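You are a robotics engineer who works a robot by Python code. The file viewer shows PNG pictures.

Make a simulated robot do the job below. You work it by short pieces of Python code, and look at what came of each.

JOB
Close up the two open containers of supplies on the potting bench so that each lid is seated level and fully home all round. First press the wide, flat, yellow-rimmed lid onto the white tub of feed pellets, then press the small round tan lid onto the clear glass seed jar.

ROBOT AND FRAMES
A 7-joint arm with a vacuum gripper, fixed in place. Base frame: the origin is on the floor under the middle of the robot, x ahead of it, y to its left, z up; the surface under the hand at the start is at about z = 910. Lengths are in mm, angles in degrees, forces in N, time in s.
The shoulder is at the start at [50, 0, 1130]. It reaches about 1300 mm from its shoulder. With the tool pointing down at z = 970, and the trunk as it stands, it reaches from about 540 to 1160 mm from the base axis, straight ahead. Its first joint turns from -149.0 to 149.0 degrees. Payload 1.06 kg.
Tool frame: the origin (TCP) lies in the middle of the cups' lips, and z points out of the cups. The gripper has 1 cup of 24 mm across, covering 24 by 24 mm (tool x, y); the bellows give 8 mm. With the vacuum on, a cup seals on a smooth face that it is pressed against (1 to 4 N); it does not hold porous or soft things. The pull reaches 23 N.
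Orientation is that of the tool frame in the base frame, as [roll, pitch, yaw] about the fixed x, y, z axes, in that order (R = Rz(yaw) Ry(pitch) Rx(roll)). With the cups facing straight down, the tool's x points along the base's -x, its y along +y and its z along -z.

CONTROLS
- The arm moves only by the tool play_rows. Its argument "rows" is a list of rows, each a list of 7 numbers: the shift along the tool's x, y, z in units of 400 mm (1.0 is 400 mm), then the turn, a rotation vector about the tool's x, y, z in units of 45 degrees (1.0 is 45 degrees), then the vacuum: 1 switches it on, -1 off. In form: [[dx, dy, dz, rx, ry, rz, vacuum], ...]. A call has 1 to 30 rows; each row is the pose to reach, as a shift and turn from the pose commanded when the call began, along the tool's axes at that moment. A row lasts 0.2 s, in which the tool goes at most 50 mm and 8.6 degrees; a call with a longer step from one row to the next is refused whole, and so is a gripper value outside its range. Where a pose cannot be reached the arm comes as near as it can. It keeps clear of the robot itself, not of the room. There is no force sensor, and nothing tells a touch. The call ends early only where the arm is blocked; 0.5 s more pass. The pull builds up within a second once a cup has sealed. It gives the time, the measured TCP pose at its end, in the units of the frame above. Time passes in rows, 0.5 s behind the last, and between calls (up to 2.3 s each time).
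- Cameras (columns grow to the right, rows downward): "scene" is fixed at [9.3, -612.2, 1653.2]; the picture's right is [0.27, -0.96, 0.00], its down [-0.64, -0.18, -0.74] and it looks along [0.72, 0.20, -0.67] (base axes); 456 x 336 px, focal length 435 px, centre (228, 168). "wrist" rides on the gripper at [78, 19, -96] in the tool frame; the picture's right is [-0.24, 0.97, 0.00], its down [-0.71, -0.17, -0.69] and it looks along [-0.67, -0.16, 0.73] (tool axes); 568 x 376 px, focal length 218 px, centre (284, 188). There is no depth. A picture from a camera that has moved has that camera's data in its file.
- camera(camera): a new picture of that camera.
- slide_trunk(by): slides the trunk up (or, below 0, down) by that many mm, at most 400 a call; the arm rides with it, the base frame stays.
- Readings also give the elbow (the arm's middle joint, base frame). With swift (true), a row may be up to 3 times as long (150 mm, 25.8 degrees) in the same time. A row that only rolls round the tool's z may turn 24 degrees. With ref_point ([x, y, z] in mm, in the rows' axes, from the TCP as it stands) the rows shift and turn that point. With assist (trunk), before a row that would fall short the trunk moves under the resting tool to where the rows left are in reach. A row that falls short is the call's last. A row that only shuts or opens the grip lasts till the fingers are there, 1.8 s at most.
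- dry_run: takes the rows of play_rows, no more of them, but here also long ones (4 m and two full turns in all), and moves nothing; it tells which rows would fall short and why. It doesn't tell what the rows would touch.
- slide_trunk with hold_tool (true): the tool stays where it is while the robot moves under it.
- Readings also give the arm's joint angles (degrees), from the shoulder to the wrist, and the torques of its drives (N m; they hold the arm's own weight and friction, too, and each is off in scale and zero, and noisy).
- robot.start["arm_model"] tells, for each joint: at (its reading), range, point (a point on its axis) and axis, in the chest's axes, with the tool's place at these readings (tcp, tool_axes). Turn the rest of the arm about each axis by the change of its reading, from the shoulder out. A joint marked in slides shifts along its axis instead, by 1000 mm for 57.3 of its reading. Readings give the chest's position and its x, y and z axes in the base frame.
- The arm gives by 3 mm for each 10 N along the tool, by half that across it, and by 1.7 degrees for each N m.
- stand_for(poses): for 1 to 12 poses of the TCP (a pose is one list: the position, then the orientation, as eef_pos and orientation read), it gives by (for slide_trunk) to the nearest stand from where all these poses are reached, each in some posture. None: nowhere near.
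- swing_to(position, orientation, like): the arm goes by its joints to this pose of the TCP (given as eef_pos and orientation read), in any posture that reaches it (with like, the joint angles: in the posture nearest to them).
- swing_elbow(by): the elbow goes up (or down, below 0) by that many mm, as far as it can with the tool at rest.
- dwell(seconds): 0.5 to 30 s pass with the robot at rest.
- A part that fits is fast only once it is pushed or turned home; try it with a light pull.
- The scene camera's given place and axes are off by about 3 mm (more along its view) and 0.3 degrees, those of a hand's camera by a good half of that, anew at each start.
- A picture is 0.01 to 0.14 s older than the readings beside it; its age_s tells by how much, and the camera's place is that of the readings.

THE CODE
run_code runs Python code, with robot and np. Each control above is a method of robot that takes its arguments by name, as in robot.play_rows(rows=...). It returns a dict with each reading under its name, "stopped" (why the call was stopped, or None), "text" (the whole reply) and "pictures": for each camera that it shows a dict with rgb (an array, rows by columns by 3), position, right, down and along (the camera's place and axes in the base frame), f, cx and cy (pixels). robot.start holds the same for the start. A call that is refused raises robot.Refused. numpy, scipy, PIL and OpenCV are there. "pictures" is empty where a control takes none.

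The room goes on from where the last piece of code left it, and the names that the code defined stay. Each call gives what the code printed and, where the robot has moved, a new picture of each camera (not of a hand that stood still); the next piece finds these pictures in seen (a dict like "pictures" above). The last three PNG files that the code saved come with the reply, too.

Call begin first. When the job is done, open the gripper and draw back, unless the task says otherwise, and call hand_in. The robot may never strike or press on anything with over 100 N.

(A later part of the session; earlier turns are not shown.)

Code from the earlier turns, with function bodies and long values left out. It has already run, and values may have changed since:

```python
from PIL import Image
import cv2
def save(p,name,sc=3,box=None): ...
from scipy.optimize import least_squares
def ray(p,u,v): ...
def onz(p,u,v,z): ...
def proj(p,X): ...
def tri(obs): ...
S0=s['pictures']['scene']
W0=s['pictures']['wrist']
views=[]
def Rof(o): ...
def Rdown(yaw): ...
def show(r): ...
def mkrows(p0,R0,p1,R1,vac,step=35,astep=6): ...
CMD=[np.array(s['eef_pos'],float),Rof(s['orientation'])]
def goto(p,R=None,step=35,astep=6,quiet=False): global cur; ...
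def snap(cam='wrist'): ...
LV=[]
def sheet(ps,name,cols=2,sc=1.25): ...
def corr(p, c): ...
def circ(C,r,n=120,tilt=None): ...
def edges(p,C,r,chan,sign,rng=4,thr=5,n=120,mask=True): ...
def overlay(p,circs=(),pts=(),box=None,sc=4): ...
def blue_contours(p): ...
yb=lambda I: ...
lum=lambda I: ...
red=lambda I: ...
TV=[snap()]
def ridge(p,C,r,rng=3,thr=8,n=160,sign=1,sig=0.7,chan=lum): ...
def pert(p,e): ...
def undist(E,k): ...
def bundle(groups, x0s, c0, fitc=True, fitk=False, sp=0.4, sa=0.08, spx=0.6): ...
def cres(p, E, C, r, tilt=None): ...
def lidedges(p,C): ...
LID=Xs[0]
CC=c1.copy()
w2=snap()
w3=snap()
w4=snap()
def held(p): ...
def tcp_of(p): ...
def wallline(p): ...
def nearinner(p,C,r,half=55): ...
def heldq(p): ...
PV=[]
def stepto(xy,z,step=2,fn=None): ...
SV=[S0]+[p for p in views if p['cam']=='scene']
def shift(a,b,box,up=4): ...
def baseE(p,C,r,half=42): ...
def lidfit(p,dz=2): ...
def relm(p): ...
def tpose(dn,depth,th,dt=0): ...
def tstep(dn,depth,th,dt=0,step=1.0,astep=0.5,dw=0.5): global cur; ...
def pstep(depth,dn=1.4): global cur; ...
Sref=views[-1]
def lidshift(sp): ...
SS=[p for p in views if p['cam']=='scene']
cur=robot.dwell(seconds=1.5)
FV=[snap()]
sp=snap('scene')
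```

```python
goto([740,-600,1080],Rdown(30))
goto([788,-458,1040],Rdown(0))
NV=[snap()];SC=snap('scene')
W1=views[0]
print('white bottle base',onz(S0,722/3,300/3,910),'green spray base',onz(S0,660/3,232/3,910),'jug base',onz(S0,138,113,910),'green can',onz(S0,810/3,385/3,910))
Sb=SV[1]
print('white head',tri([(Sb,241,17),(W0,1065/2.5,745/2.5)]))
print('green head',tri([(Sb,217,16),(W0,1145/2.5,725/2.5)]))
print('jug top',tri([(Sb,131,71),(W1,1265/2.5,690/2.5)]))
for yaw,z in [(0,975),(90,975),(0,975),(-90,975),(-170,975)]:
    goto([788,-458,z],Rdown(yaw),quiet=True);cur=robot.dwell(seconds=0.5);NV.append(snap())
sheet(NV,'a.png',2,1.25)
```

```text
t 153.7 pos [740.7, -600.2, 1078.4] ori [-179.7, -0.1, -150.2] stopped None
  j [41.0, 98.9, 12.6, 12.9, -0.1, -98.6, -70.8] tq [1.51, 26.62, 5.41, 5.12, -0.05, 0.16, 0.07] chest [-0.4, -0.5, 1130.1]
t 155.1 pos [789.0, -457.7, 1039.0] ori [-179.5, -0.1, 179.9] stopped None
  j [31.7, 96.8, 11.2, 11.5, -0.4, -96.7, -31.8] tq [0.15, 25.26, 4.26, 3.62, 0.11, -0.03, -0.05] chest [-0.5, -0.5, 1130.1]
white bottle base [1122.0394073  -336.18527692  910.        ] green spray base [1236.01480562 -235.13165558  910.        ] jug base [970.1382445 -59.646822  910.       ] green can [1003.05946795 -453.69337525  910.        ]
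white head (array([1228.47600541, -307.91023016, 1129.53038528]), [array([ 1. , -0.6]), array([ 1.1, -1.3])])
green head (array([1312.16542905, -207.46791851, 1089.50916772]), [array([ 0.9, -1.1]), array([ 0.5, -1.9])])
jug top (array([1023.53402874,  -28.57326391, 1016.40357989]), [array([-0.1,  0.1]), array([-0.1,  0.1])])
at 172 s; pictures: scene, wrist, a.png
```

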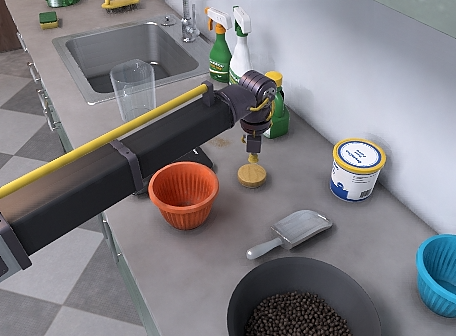

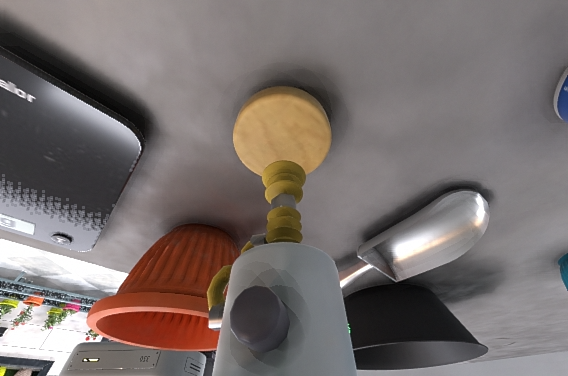

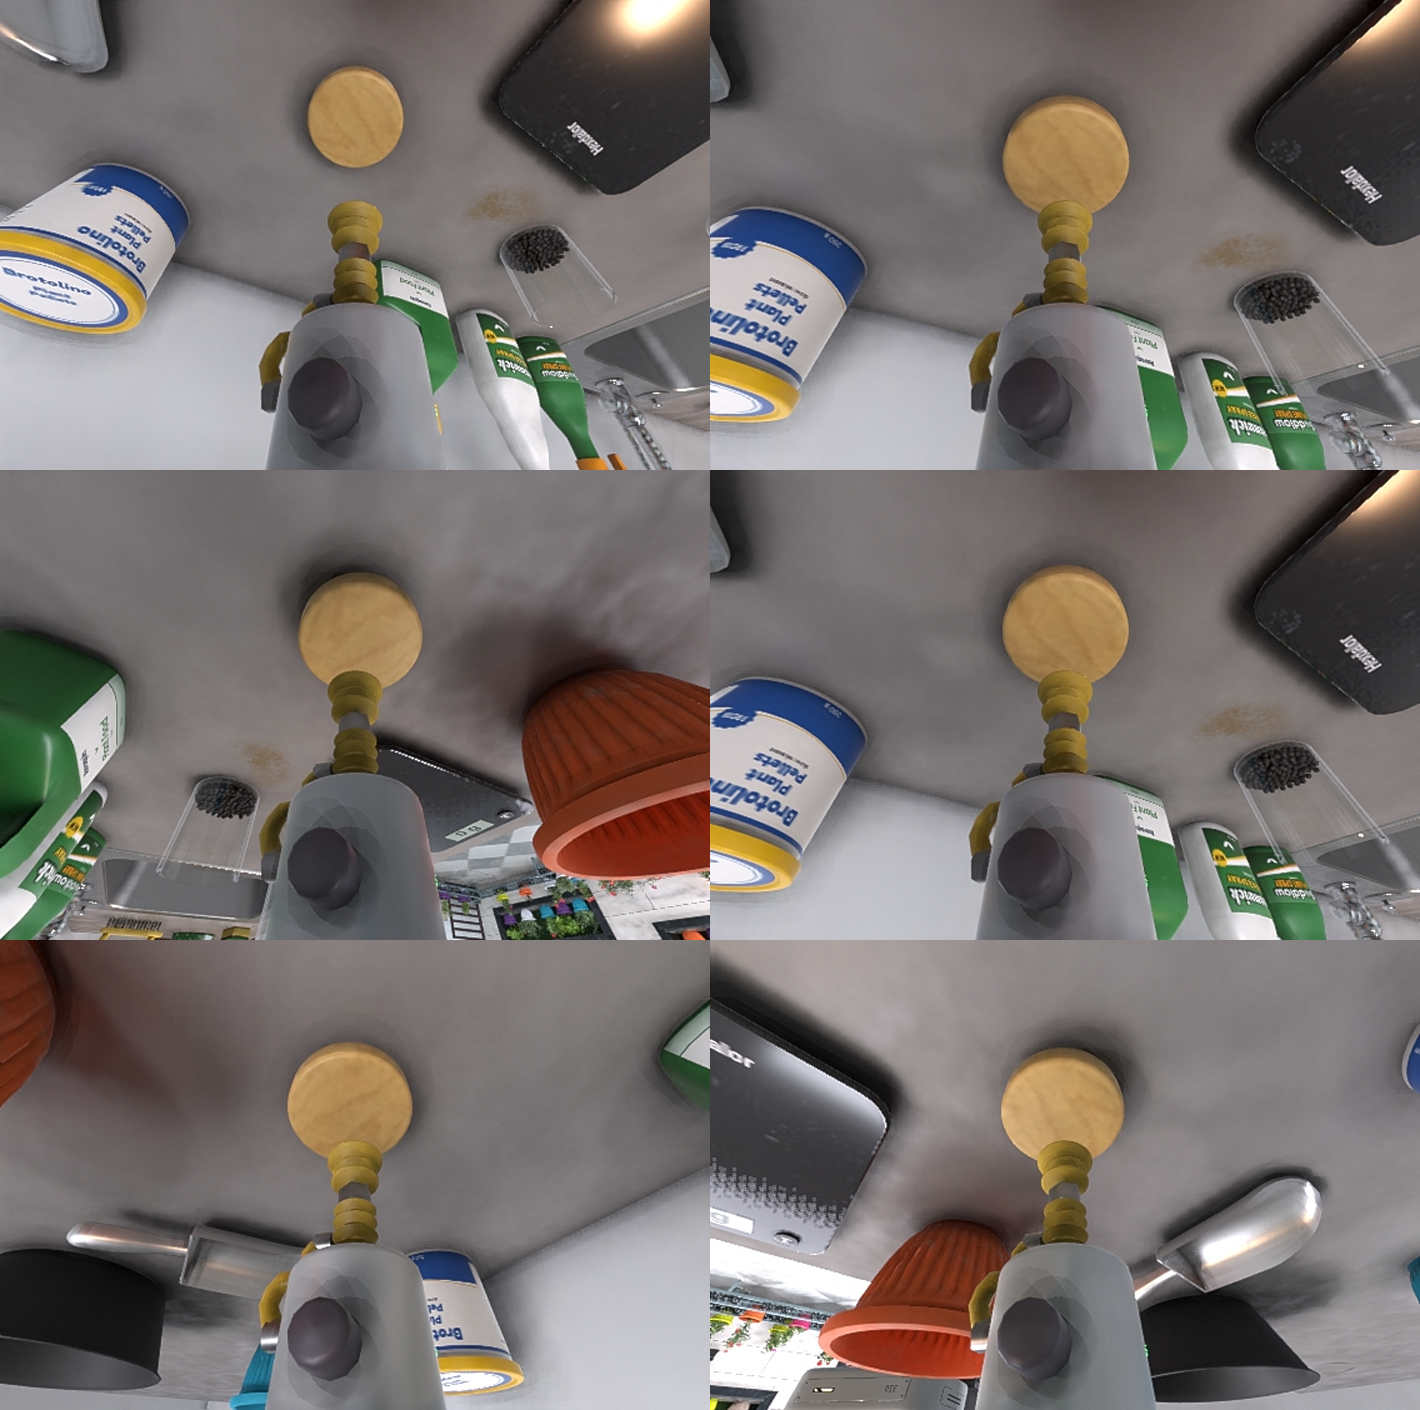

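```python
show(cur)
tanch=lambda I:I[...,0]-I[...,2]
def tanE(p,C,r,rng=5,far=-0.15):
    q=corr(p,CC[:7]);E=edges(q,C,r,tanch,-1,rng=rng,thr=10,n=160)
    P=np.array([onz(q,u,v,C[2]) for u,v in E])
    a=(P-C)[:,:2];a/=np.linalg.norm(a,axis=1)[:,None];b=(q['position']-C)[:2];b/=np.linalg.norm(b)
    return E[a@b<(r/np.linalg.norm((q['position']-C)[:2]))+far]
X=np.array([790,-458,929,33.])
for rng in (9,4):
    ES=[tanE(p,X[:3],X[3],rng) for p in NV]
    X=least_squares(lambda x:np.concatenate([cres(corr(p,CC[:7]),E,x[:3],x[3]) for p,E in zip(NV,ES)]),X,loss='soft_l1').x;print(X,[len(E) for E in ES])
(TAN,),_,e=bundle([[(p,[E]) for p,E in zip(NV,ES)]],[X],CC,fitc=False)
ims=[]
for p in (LV[0],w2,w3,w4,TV[6],TV[0]):
    u,v=proj(corr(p,CC[:7]),TAN[:3]-[0,0,8])[0]
    x0=int(np.clip(u-35,0,568-70));y0=int(np.clip(v-30,0,376-60));ims.append(p['rgb'][y0:y0+60,x0:x0+70])
sheet(ims,'a.png',3,7)
sheet([overlay(corr(p,CC[:7]),[(TAN[:3],TAN[3])],[E],(220,45,350,190),4) for p,E in zip(NV,ES)],'b.png',3,1)
```

```text
t 171.6 pos [789.3, -460.0, 974.4] ori [179.8, 0.2, 10.0] stopped None
  j [31.8, 92.5, 11.1, 11.3, -0.2, -92.5, 138.2] tq [0.94, 25.83, 2.3, 2.06, -0.05, 0.23, 0.1] chest [-0.5, -0.3, 1130.1]
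[ 786.58362718 -458.7791427   934.58556071   34.49460166] [94, 66, 61, 67, 41, 63]
[ 786.38823009 -458.77867291  934.79331706   34.53197524] [96, 67, 61, 68, 65, 62]
g 0 [ 786.37 -458.94  934.69   34.58] sd [0.19 0.18 0.38 0.1 ]
c [ 0.182  0.825  0.687  0.43   0.029  0.159 -0.     0.   ] px rms 0.09158720725342204 pose rms [0.36 0.32 0.5  0.01 0.02 0.  ]
at 172 s; pictures: a.png, b.png
```

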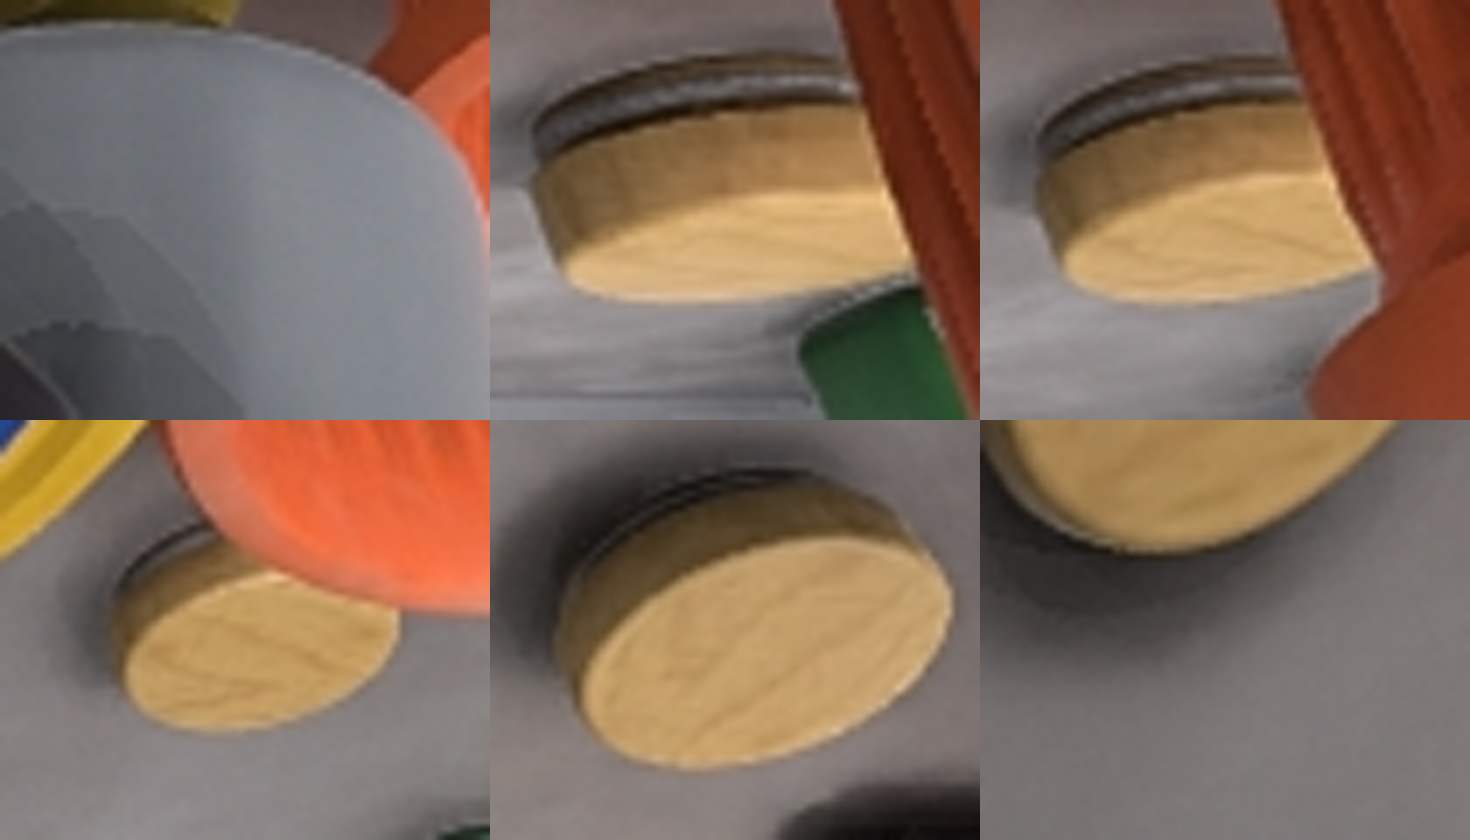

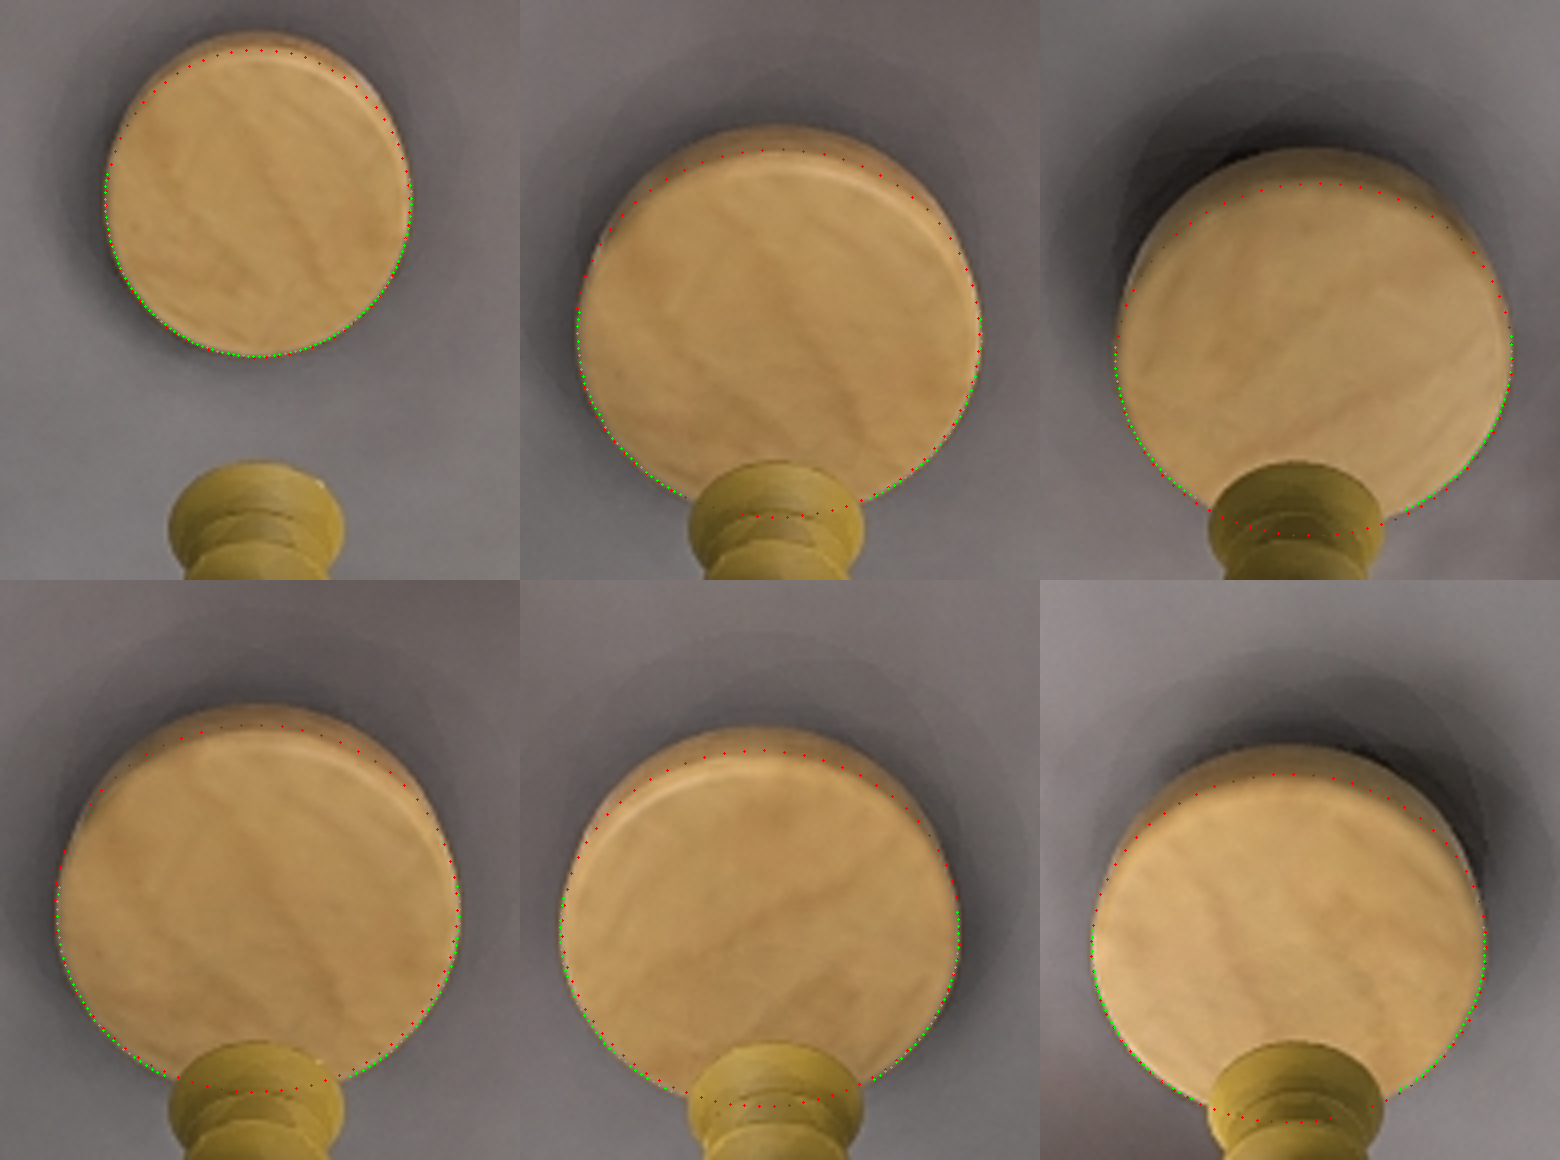

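```python
goto([788,-440,1060],Rdown(-170),quiet=True)
goto([820,-350,1060],Rdown(-16))
JV=[snap()]
goto([920,-270,1060],Rdown(-16));cur=robot.dwell(seconds=0.5)
JV.append(snap())
save(JV[-1],'a.png',2.5);save(snap('scene'),'b.png',5,(130,0,330,170))
```

```text
t 178.2 pos [821.0, -351.5, 1060.1] ori [-180.0, 0.0, 163.9] stopped None
  j [24.5, 98.2, 10.7, 10.9, -0.1, -98.3, -8.4] tq [0.92, 24.25, 4.68, 4.24, -0.08, 0.14, 0.12] chest [-0.5, -0.4, 1130.1]
t 179.5 pos [920.9, -270.9, 1059.7] ori [-179.8, -0.1, 163.7] stopped None
  j [17.2, 97.7, 12.5, 12.7, -0.1, -97.8, -1.0] tq [1.3, 26.66, 5.72, 3.15, 0.14, 0.12, -0.03] chest [-0.6, -0.4, 1130.1]
at 180 s; pictures: scene, wrist, a.png, b.png
```

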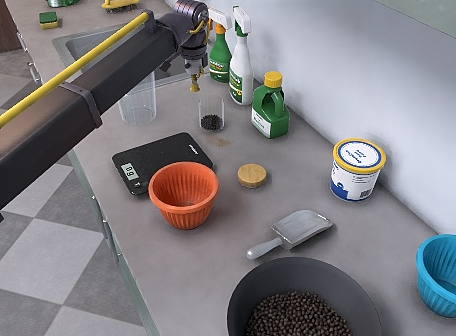

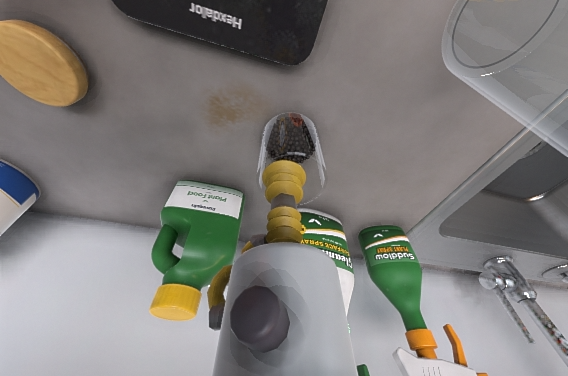

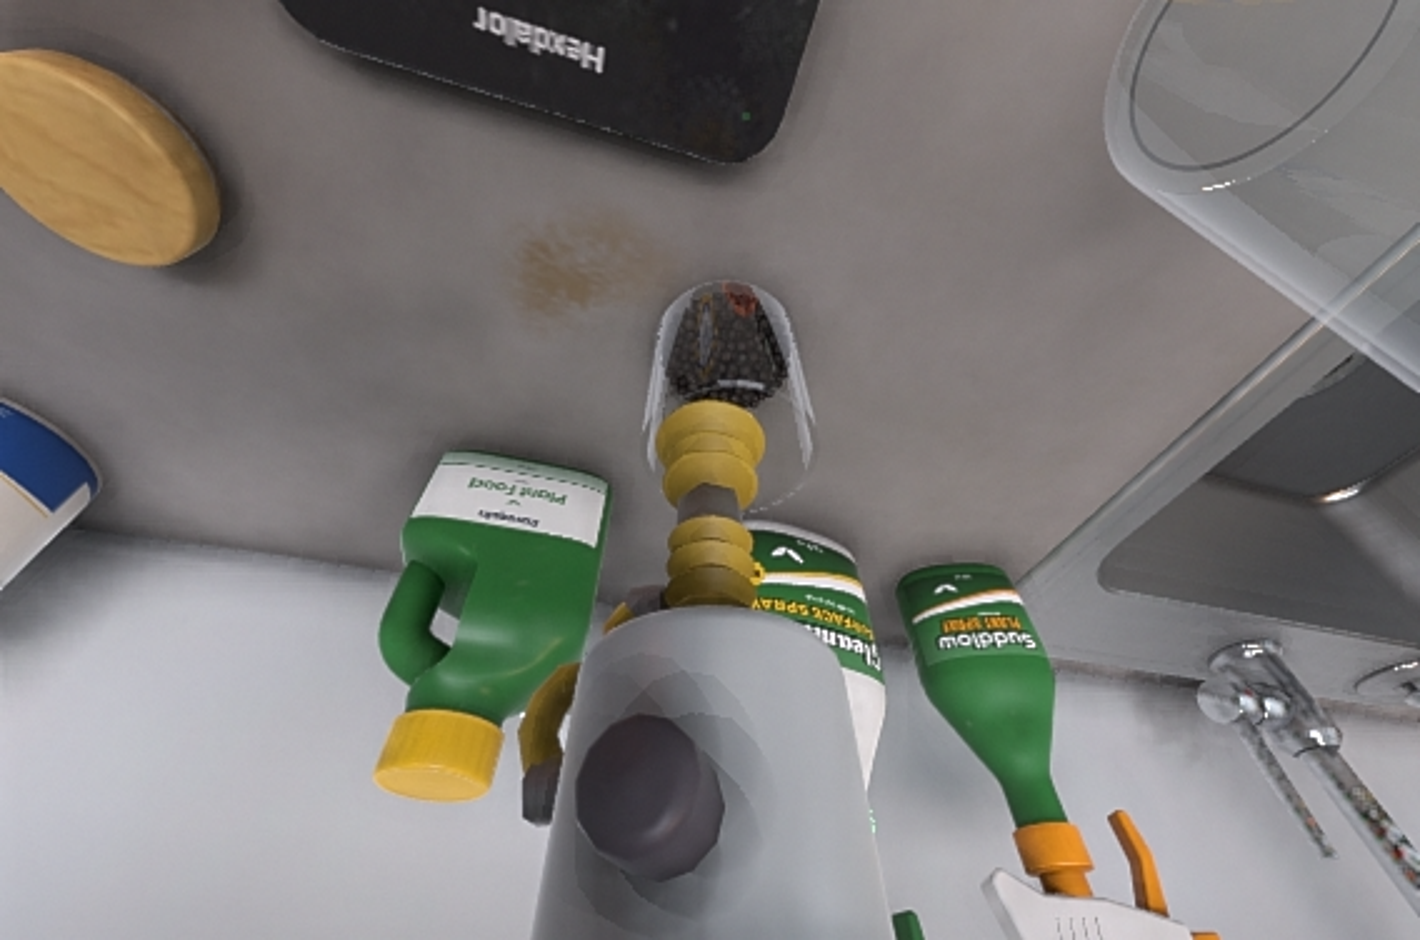

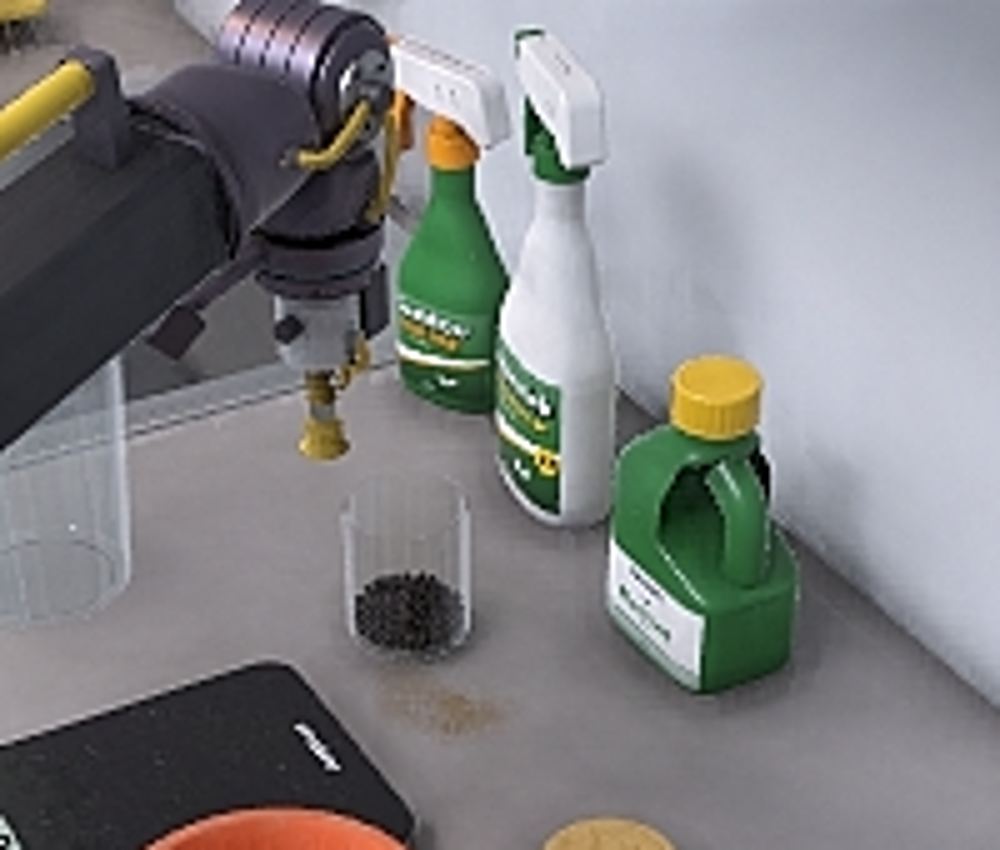

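```python
for yaw,z in [(-16,1060),(-16,1025),(-106,1025),(-106,1060),(-50,1060),(30,1060),(74,1060),(74,1025)]:
    goto([978,-287,z],Rdown(yaw),quiet=True);cur=robot.dwell(seconds=0.5);JV.append(snap());print(cur['eef_pos'],cur['orientation'])
def enh(im):
    im=im.astype(float);g=im.mean(2);lo,hi=np.percentile(g,[8,99.5])
    return np.clip((im-lo)/(hi-lo)*255,0,255).astype(np.uint8)
sheet([enh(p['rgb'][30:200,205:365]) for p in JV[2:6]],'a.png',2,4.5)
sheet([enh(p['rgb'][30:200,205:365]) for p in JV[6:10]],'b.png',2,4.5)
```

```text
[978.6, -287.9, 1059.5] [-179.8, -0.1, 163.7]
[978.8, -288.1, 1024.8] [-179.8, -0.1, 163.7]
[978.7, -287.8, 1024.3] [-179.8, -0.1, 73.8]
[979.0, -289.0, 1059.2] [-179.8, -0.1, 73.8]
[979.5, -288.9, 1059.2] [-179.8, -0.1, 129.9]
[979.5, -288.6, 1059.4] [-179.8, 0.0, -150.1]
[979.9, -288.6, 1059.6] [-179.8, 0.0, -106.1]
[978.6, -288.7, 1025.7] [-179.8, 0.0, -106.1]
at 198 s; pictures: scene, wrist, a.png, b.png
```

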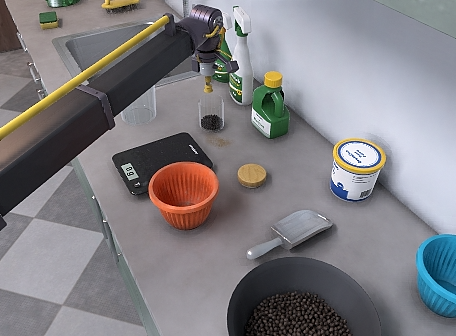

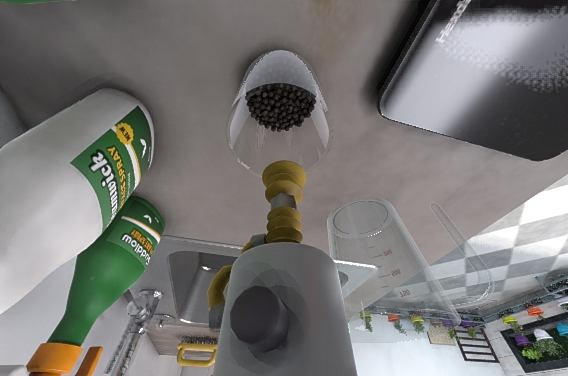

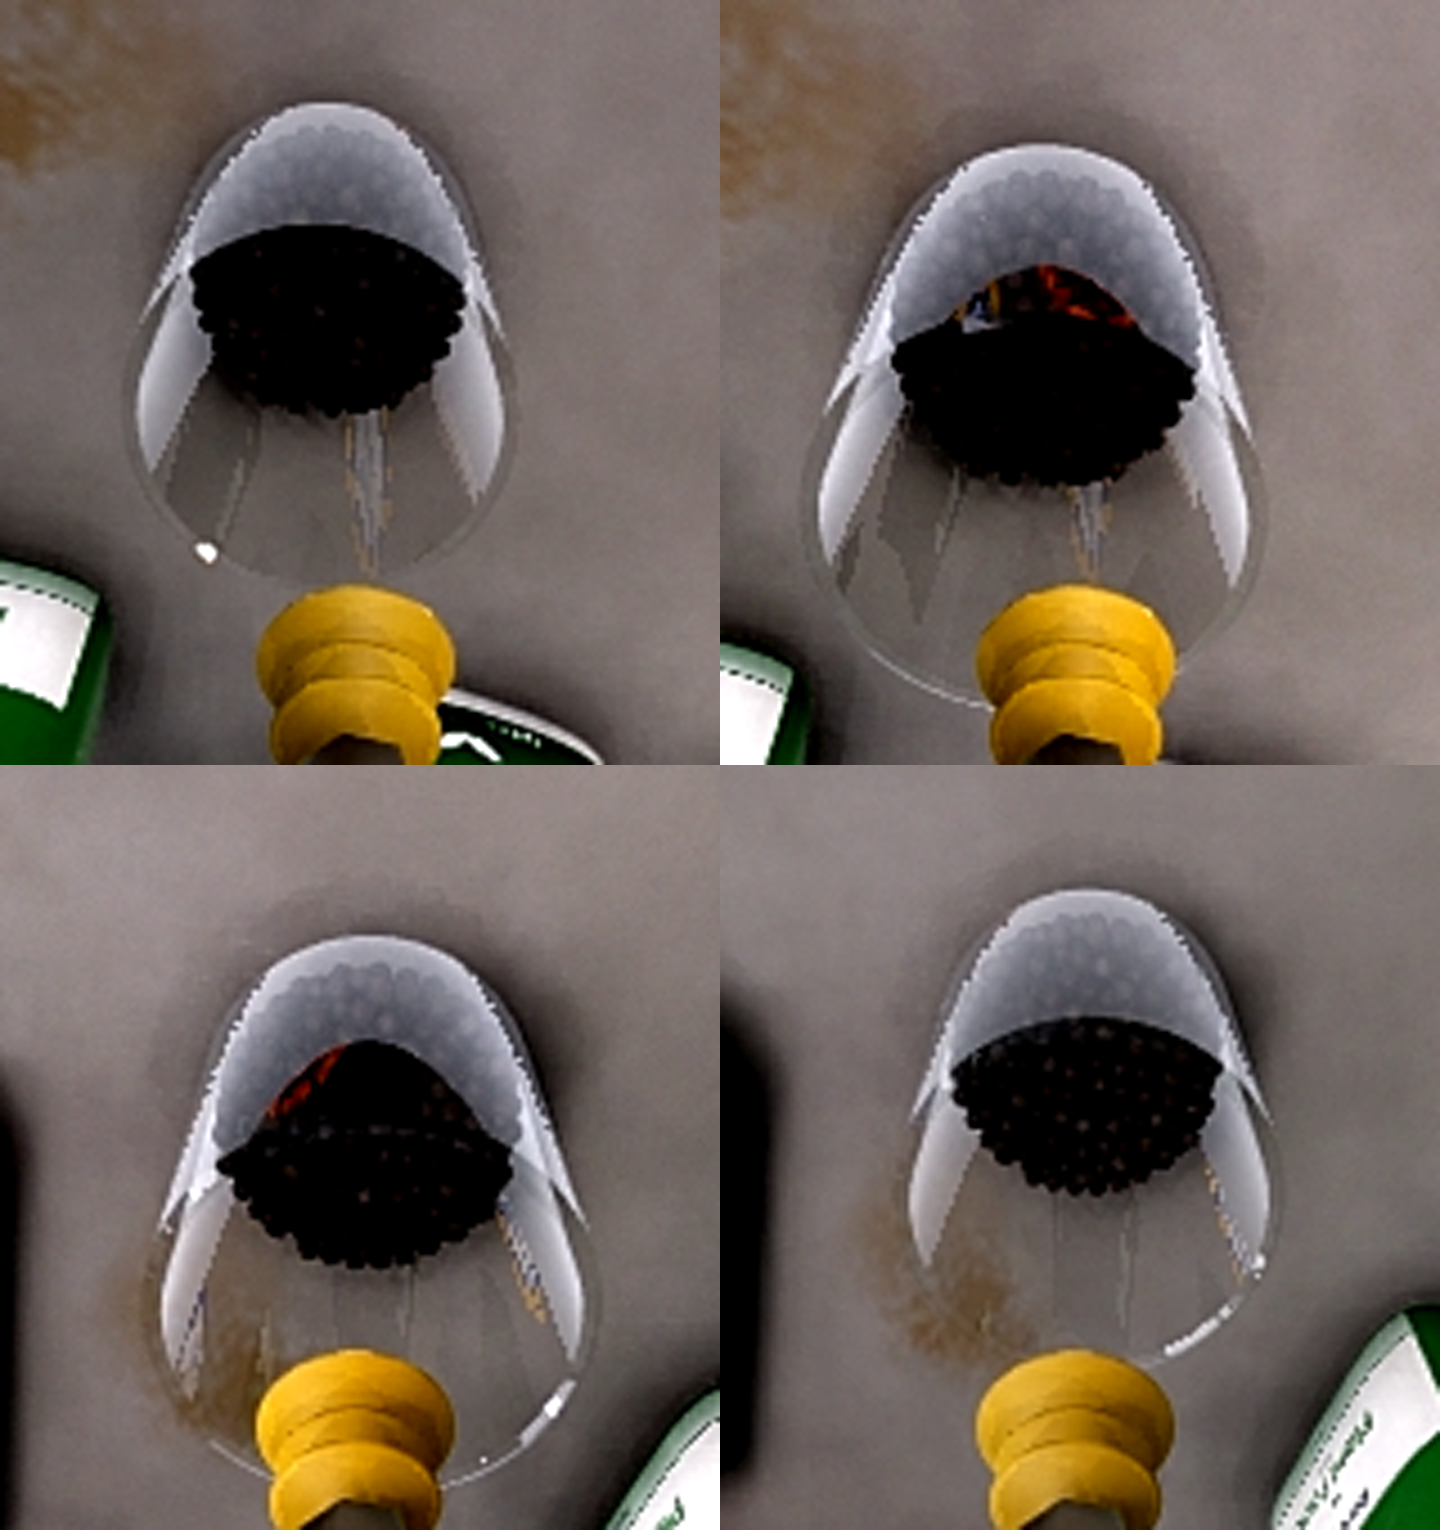

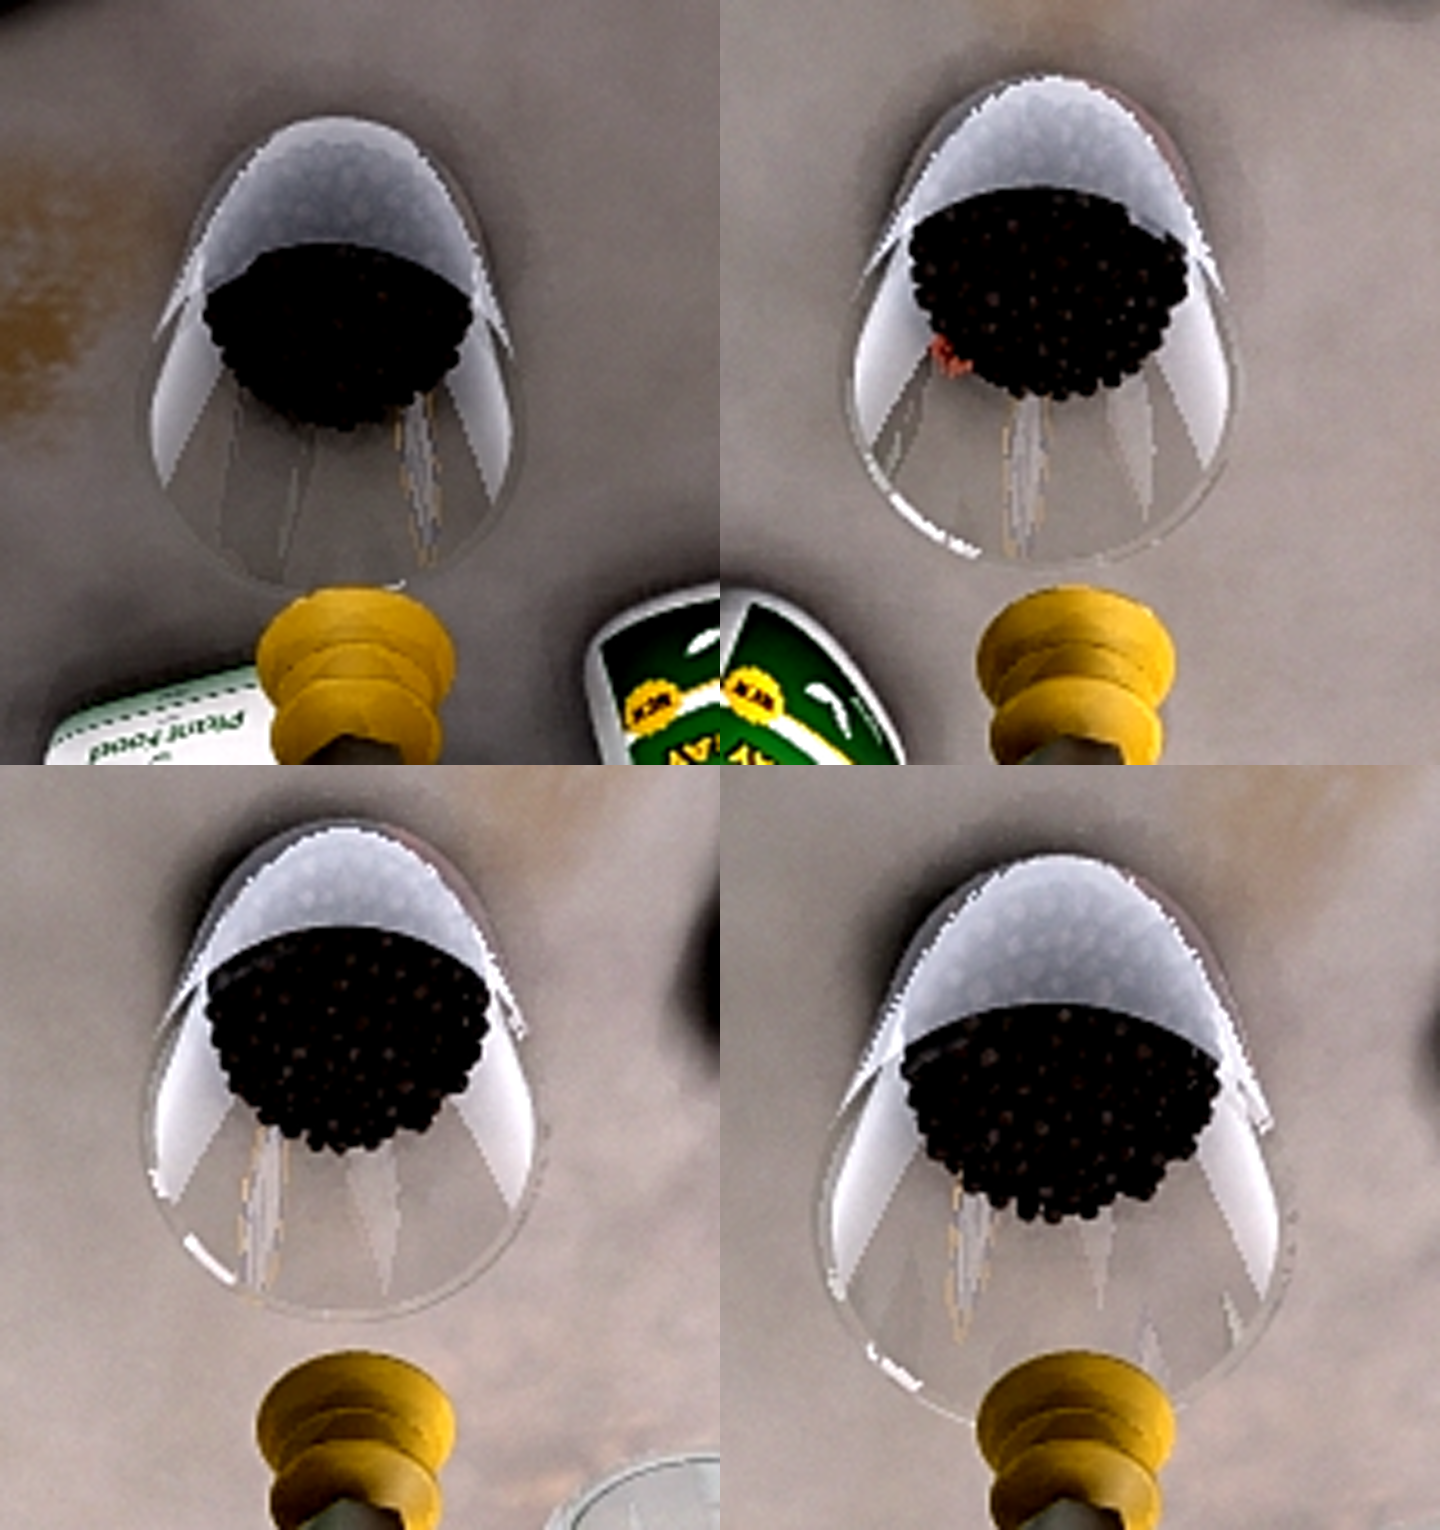

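```python
def P2(pts,col,row): return np.array([((u-720*col)/4.5+205,(v-765*row)/4.5+30) for u,v in pts])
inn={2:P2([(137,400),(146,460),(504,410),(490,480)],0,0),3:P2([(819,510),(826,555),(1249,520),(1243,570)],1,0),
4:P2([(161,1310),(170,1360),(583,1320),(576,1365)],0,1),5:P2([(909,1190),(918,1245),(1271,1200),(1260,1250)],1,1),
8:P2([(155,1140),(162,1185),(536,1140),(524,1195)],0,1),9:P2([(831,1235),(836,1280),(1279,1240),(1272,1285)],1,1)}
out={2:P2([(325,224),(205,258),(455,275)],0,0),5:P2([(1090,1016),(970,1055),(1210,1062)],1,1),8:P2([(340,926),(220,963),(470,970),(350,1320)],0,1),9:P2([(1065,1003),(920,1045),(1205,1052)],1,1)}
f=lambda x:np.concatenate([cres(corr(JV[i],CC[:7]),E,x[:3],x[3]) for i,E in inn.items()]+[cres(corr(JV[i],CC[:7]),E,x[:3],x[4]) for i,E in out.items()])
sol=least_squares(f,[985,-287,995,31,33]);XJ=sol.x;print(XJ,np.std(sol.fun))
def arcsel(q,E,C,lo,hi):
    if not len(E): return E
    P=np.array([onz(q,u,v,C[2]) for u,v in E])
    a=(P-C)[:,:2];a/=np.linalg.norm(a,axis=1)[:,None];b=(q['position']-C)[:2];b/=np.linalg.norm(b)
    an=np.degrees(np.arccos(np.clip(a@b,-1,1)));return E[(an>=lo)&(an<=hi)]
def jarE(p,X,near=True):
    q=corr(p,CC[:7])
    Ei=arcsel(q,edges(q,X[:3],X[3],lum,-1,rng=2.5,thr=7,n=200),X[:3],76,108)
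    Eo=arcsel(q,edges(q,X[:3],X[4],lum,1,rng=2.5,thr=12,n=200),X[:3],0,38) if near else np.zeros((0,2))
    return [Ei,Eo]
GJ=[(JV[i],jarE(JV[i],XJ,i not in(3,4))) for i in range(2,10)]
(JAR,),_,e=bundle([GJ],[XJ],CC,fitc=False)
sheet([overlay(corr(p,CC[:7]),[(JAR[:3],JAR[3]),(JAR[:3],JAR[4])],Es,(220,55,350,190),3) for p,Es in GJ],'b.png',4,1)
cmj=[[978,-287,z] for z in(1060,1025,1025,1060,1060,1060,1060,1025)]
for (p,_),ee,c in zip(GJ,e,cmj):
    t,R=tcp_of(pert(p,ee));print('fit-cmd',(t-c).round(2),'eef-cmd',(p['tcp']-c).round(2),'zaxis',np.degrees(R.apply([0,0,1])[:2]).round(2))
```

```text
[ 978.43434217 -296.11349371  993.24034926   32.49121935   34.47220725] 1.145033456017337
g 0 [ 978.45 -295.94  994.39   32.08   34.97] sd [0.17 0.16 0.48 0.1  0.13]
c [ 0.182  0.825  0.687  0.43   0.029  0.159 -0.     0.   ] px rms 0.29037629780903085 pose rms [0.35 0.69 0.22 0.03 0.01 0.  ]
fit-cmd [ 0.84 -2.1  -1.01] eef-cmd [ 0.6 -0.9 -0.5] zaxis [-0.   -0.07]
fit-cmd [ 0.84 -2.22 -0.62] eef-cmd [ 0.8 -1.1 -0.2] zaxis [-0.03  0.03]
fit-cmd [ 1.78 -1.85 -1.44] eef-cmd [ 0.7 -0.8 -0.7] zaxis [-0.28  0.17]
fit-cmd [ 1.84 -1.83 -1.12] eef-cmd [ 1.  -2.  -0.8] zaxis [-0.18  0.16]
fit-cmd [ 1.64 -1.79 -0.99] eef-cmd [ 1.5 -1.9 -0.8] zaxis [-0.07 -0.09]
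fit-cmd [ 0.86 -2.64 -0.99] eef-cmd [ 1.5 -1.6 -0.6] zaxis [ 0.07 -0.13]
fit-cmd [ 1.74 -3.   -1.44] eef-cmd [ 1.9 -1.6 -0.4] zaxis [ 0.05 -0.02]
fit-cmd [ 0.69 -2.71 -0.34] eef-cmd [ 0.6 -1.7  0.7] zaxis [ 0.1  -0.01]
at 198 s; pictures: b.png
```

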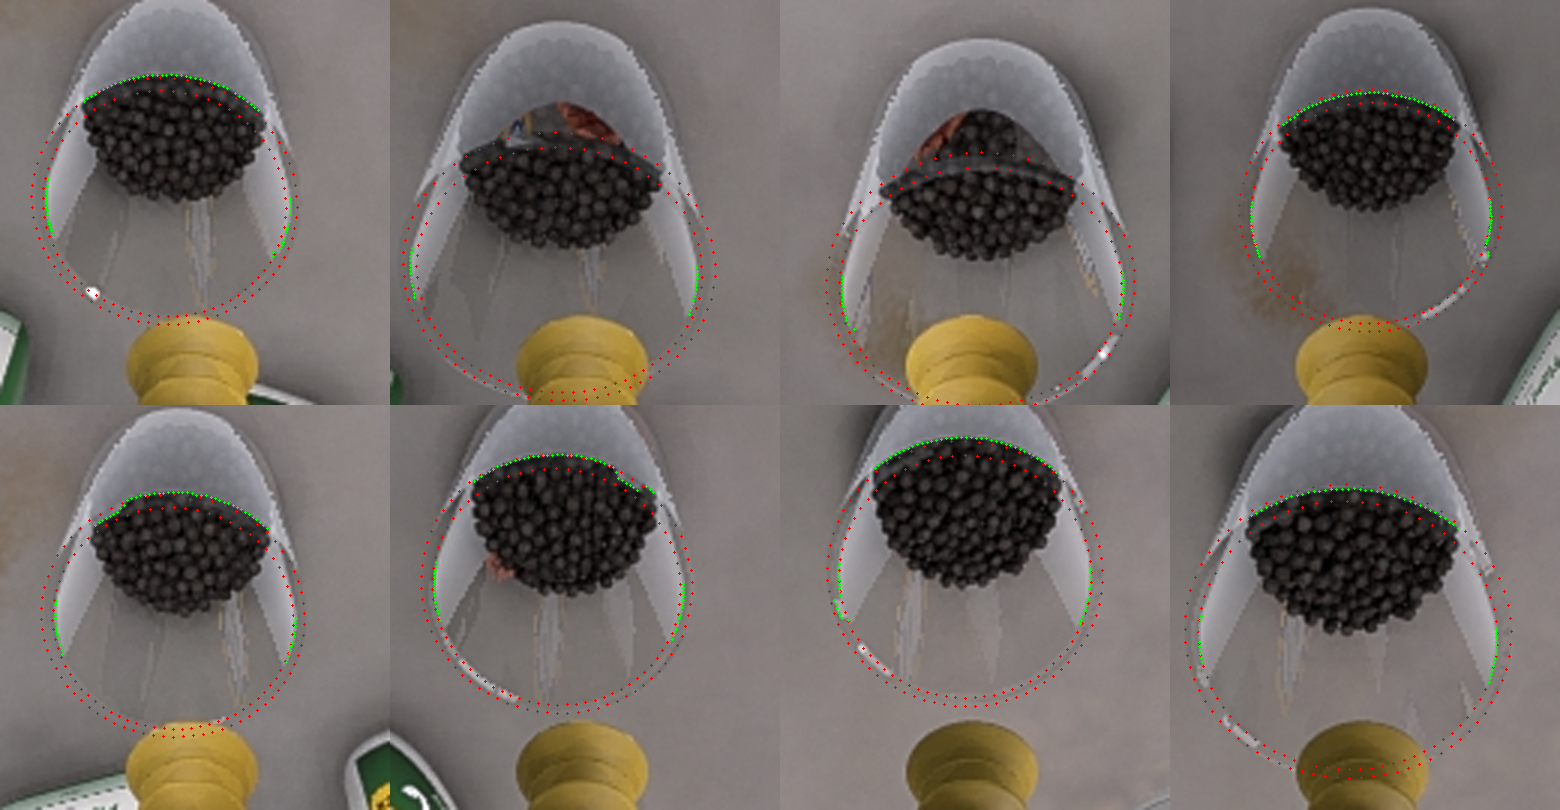

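```python
JOFF=np.mean([tcp_of(pert(p,ee))[0]-c for (p,_),ee,c in zip(GJ,e,cmj)],0);print(JOFF)
goto([978,-287,1060],Rdown(74),quiet=True)
goto([880,-330,1060],Rdown(-16),quiet=True)
goto([785.4,-457.2,1040],Rdown(-16),quiet=True)
goto([785.4,-457.2,945],step=15);cur=robot.dwell(seconds=1)
def tanfit(p,dz=0,free=True):
    q=corr(p,CC[:7]);t,R=tcp_of(p);C=t+[0,0,dz]
    for rng in (6,3,3):
        E=tanE(p,C,TAN[3],rng)
        sol=least_squares(lambda x:cres(q,E,x,TAN[3]),C,loss='soft_l1',f_scale=0.3);C=sol.x
    return C,C-t,E,np.std(sol.fun)
p=snap();C,rl,E,sd=tanfit(p,-10);print(C.round(2),rl.round(2),sd,len(E))
Image.fromarray(overlay(corr(p,CC[:7]),[(C,TAN[3]),(C,12)],[E],(200,70,370,230),5)).save('a.png')
```

```text
[ 1.27908905 -2.26729351 -0.99452879]
t 205.2 pos [786.4, -458.1, 945.0] ori [-179.8, 0.1, 163.8] stopped None
  j [31.9, 90.5, 11.0, 11.1, -0.1, -90.4, -15.7] tq [0.6, 26.45, 0.95, -0.11, -0.06, 0.13, 0.07] chest [-0.5, -0.4, 1130.1]
[ 786.36 -458.77  935.07] [  0.63  -0.46 -10.2 ] 0.08195460811838312 67
at 206 s; pictures: scene, wrist, a.png
```

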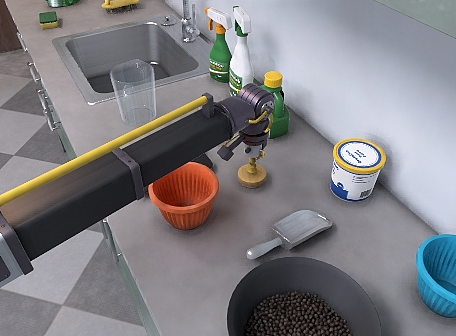

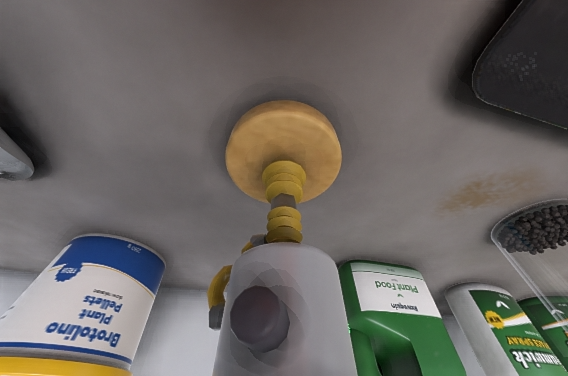

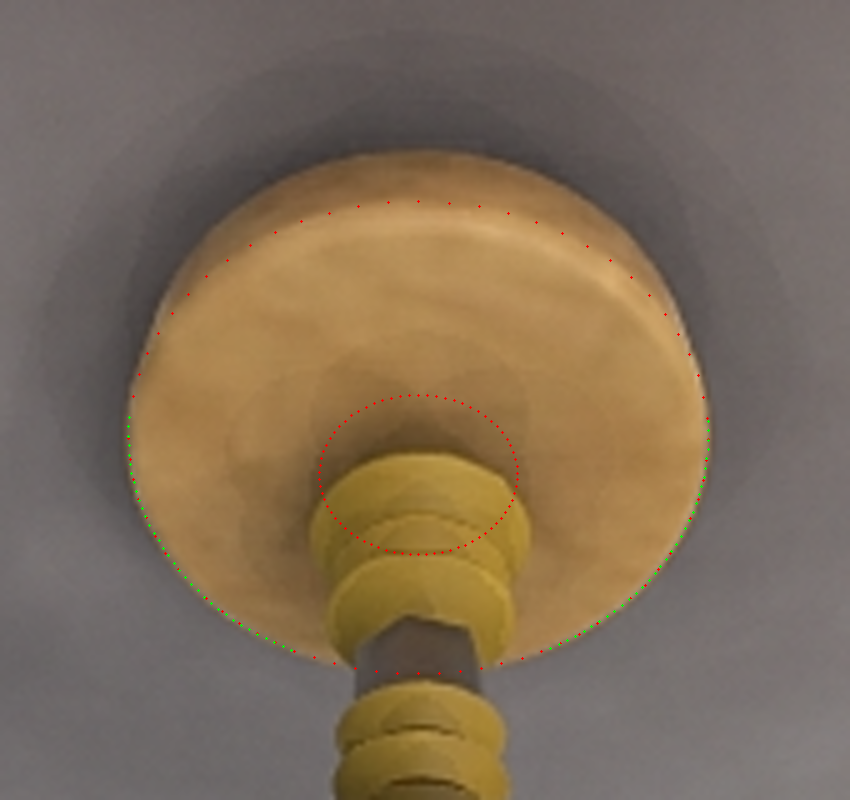

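```python
PK=np.array([785.9,-457.6])
goto([*PK,938],step=3);p=snap();print(tanfit(p,-3)[:2])
VAC=1
goto([*PK,931.5],step=2);cur=robot.dwell(seconds=1.2);show(cur)
goto([*PK,965],step=8);cur=robot.dwell(seconds=1);show(cur)
p=snap();C,rl,E,sd=tanfit(p,1);print(C.round(2),rl.round(2),sd,len(E))
Image.fromarray(overlay(corr(p,CC[:7]),[(C,TAN[3]),(C,12)],[E],(200,70,370,230),5)).save('a.png')
save(snap('scene'),'b.png',8,(215,125,295,205))
```

```text
t 207.1 pos [787.1, -457.3, 937.6] ori [-179.8, 0.2, 163.8] stopped None
  j [31.9, 90.0, 11.0, 11.1, -0.1, -89.9, -15.7] tq [1.41, 25.14, 1.56, -0.18, -0.08, 0.17, 0.06] chest [-0.4, -0.4, 1130.1]
(array([ 787.4651895 , -459.38088362,  934.00981025]), array([ 0.62875174, -0.44475671, -2.82593837]))
t 208.1 pos [787.0, -457.7, 934.6] ori [-179.7, 0.2, 163.8] stopped None
  j [31.9, 89.8, 11.0, 11.2, -0.1, -89.6, -15.7] tq [0.58, -1.28, -0.44, -0.37, -0.05, -0.01, -0.01] chest [-0.2, -0.3, 1130.7]
t 209.3 pos [785.5, -457.5, 933.2] ori [-179.8, 0.2, 163.8] stopped None
  j [31.9, 89.8, 11.0, 11.2, -0.1, -89.5, -15.7] tq [0.85, 1.04, -1.37, -0.1, -0.03, 0.0, 0.19] chest [0.0, -0.4, 1130.5]
t 210.7 pos [786.0, -459.9, 965.0] ori [-179.8, 0.2, 163.8] stopped None
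  j [31.9, 91.9, 11.0, 11.2, -0.1, -91.7, -15.7] tq [-0.22, 6.16, 0.94, 0.87, -0.04, 0.05, -0.04] chest [-0.4, 0.3, 1130.4]
t 211.7 pos [786.0, -459.9, 964.6] ori [-179.8, 0.2, 163.8] stopped None
  j [31.9, 91.8, 11.0, 11.2, -0.1, -91.6, -15.7] tq [1.47, 6.23, 0.82, 0.13, 0.04, 0.12, 0.13] chest [-0.4, 0.3, 1130.4]
[ 787.77 -459.9   965.05] [ 0.79 -0.58  0.65] 0.11256493450745413 70
at 212 s; pictures: scene, wrist, a.png, b.png
```

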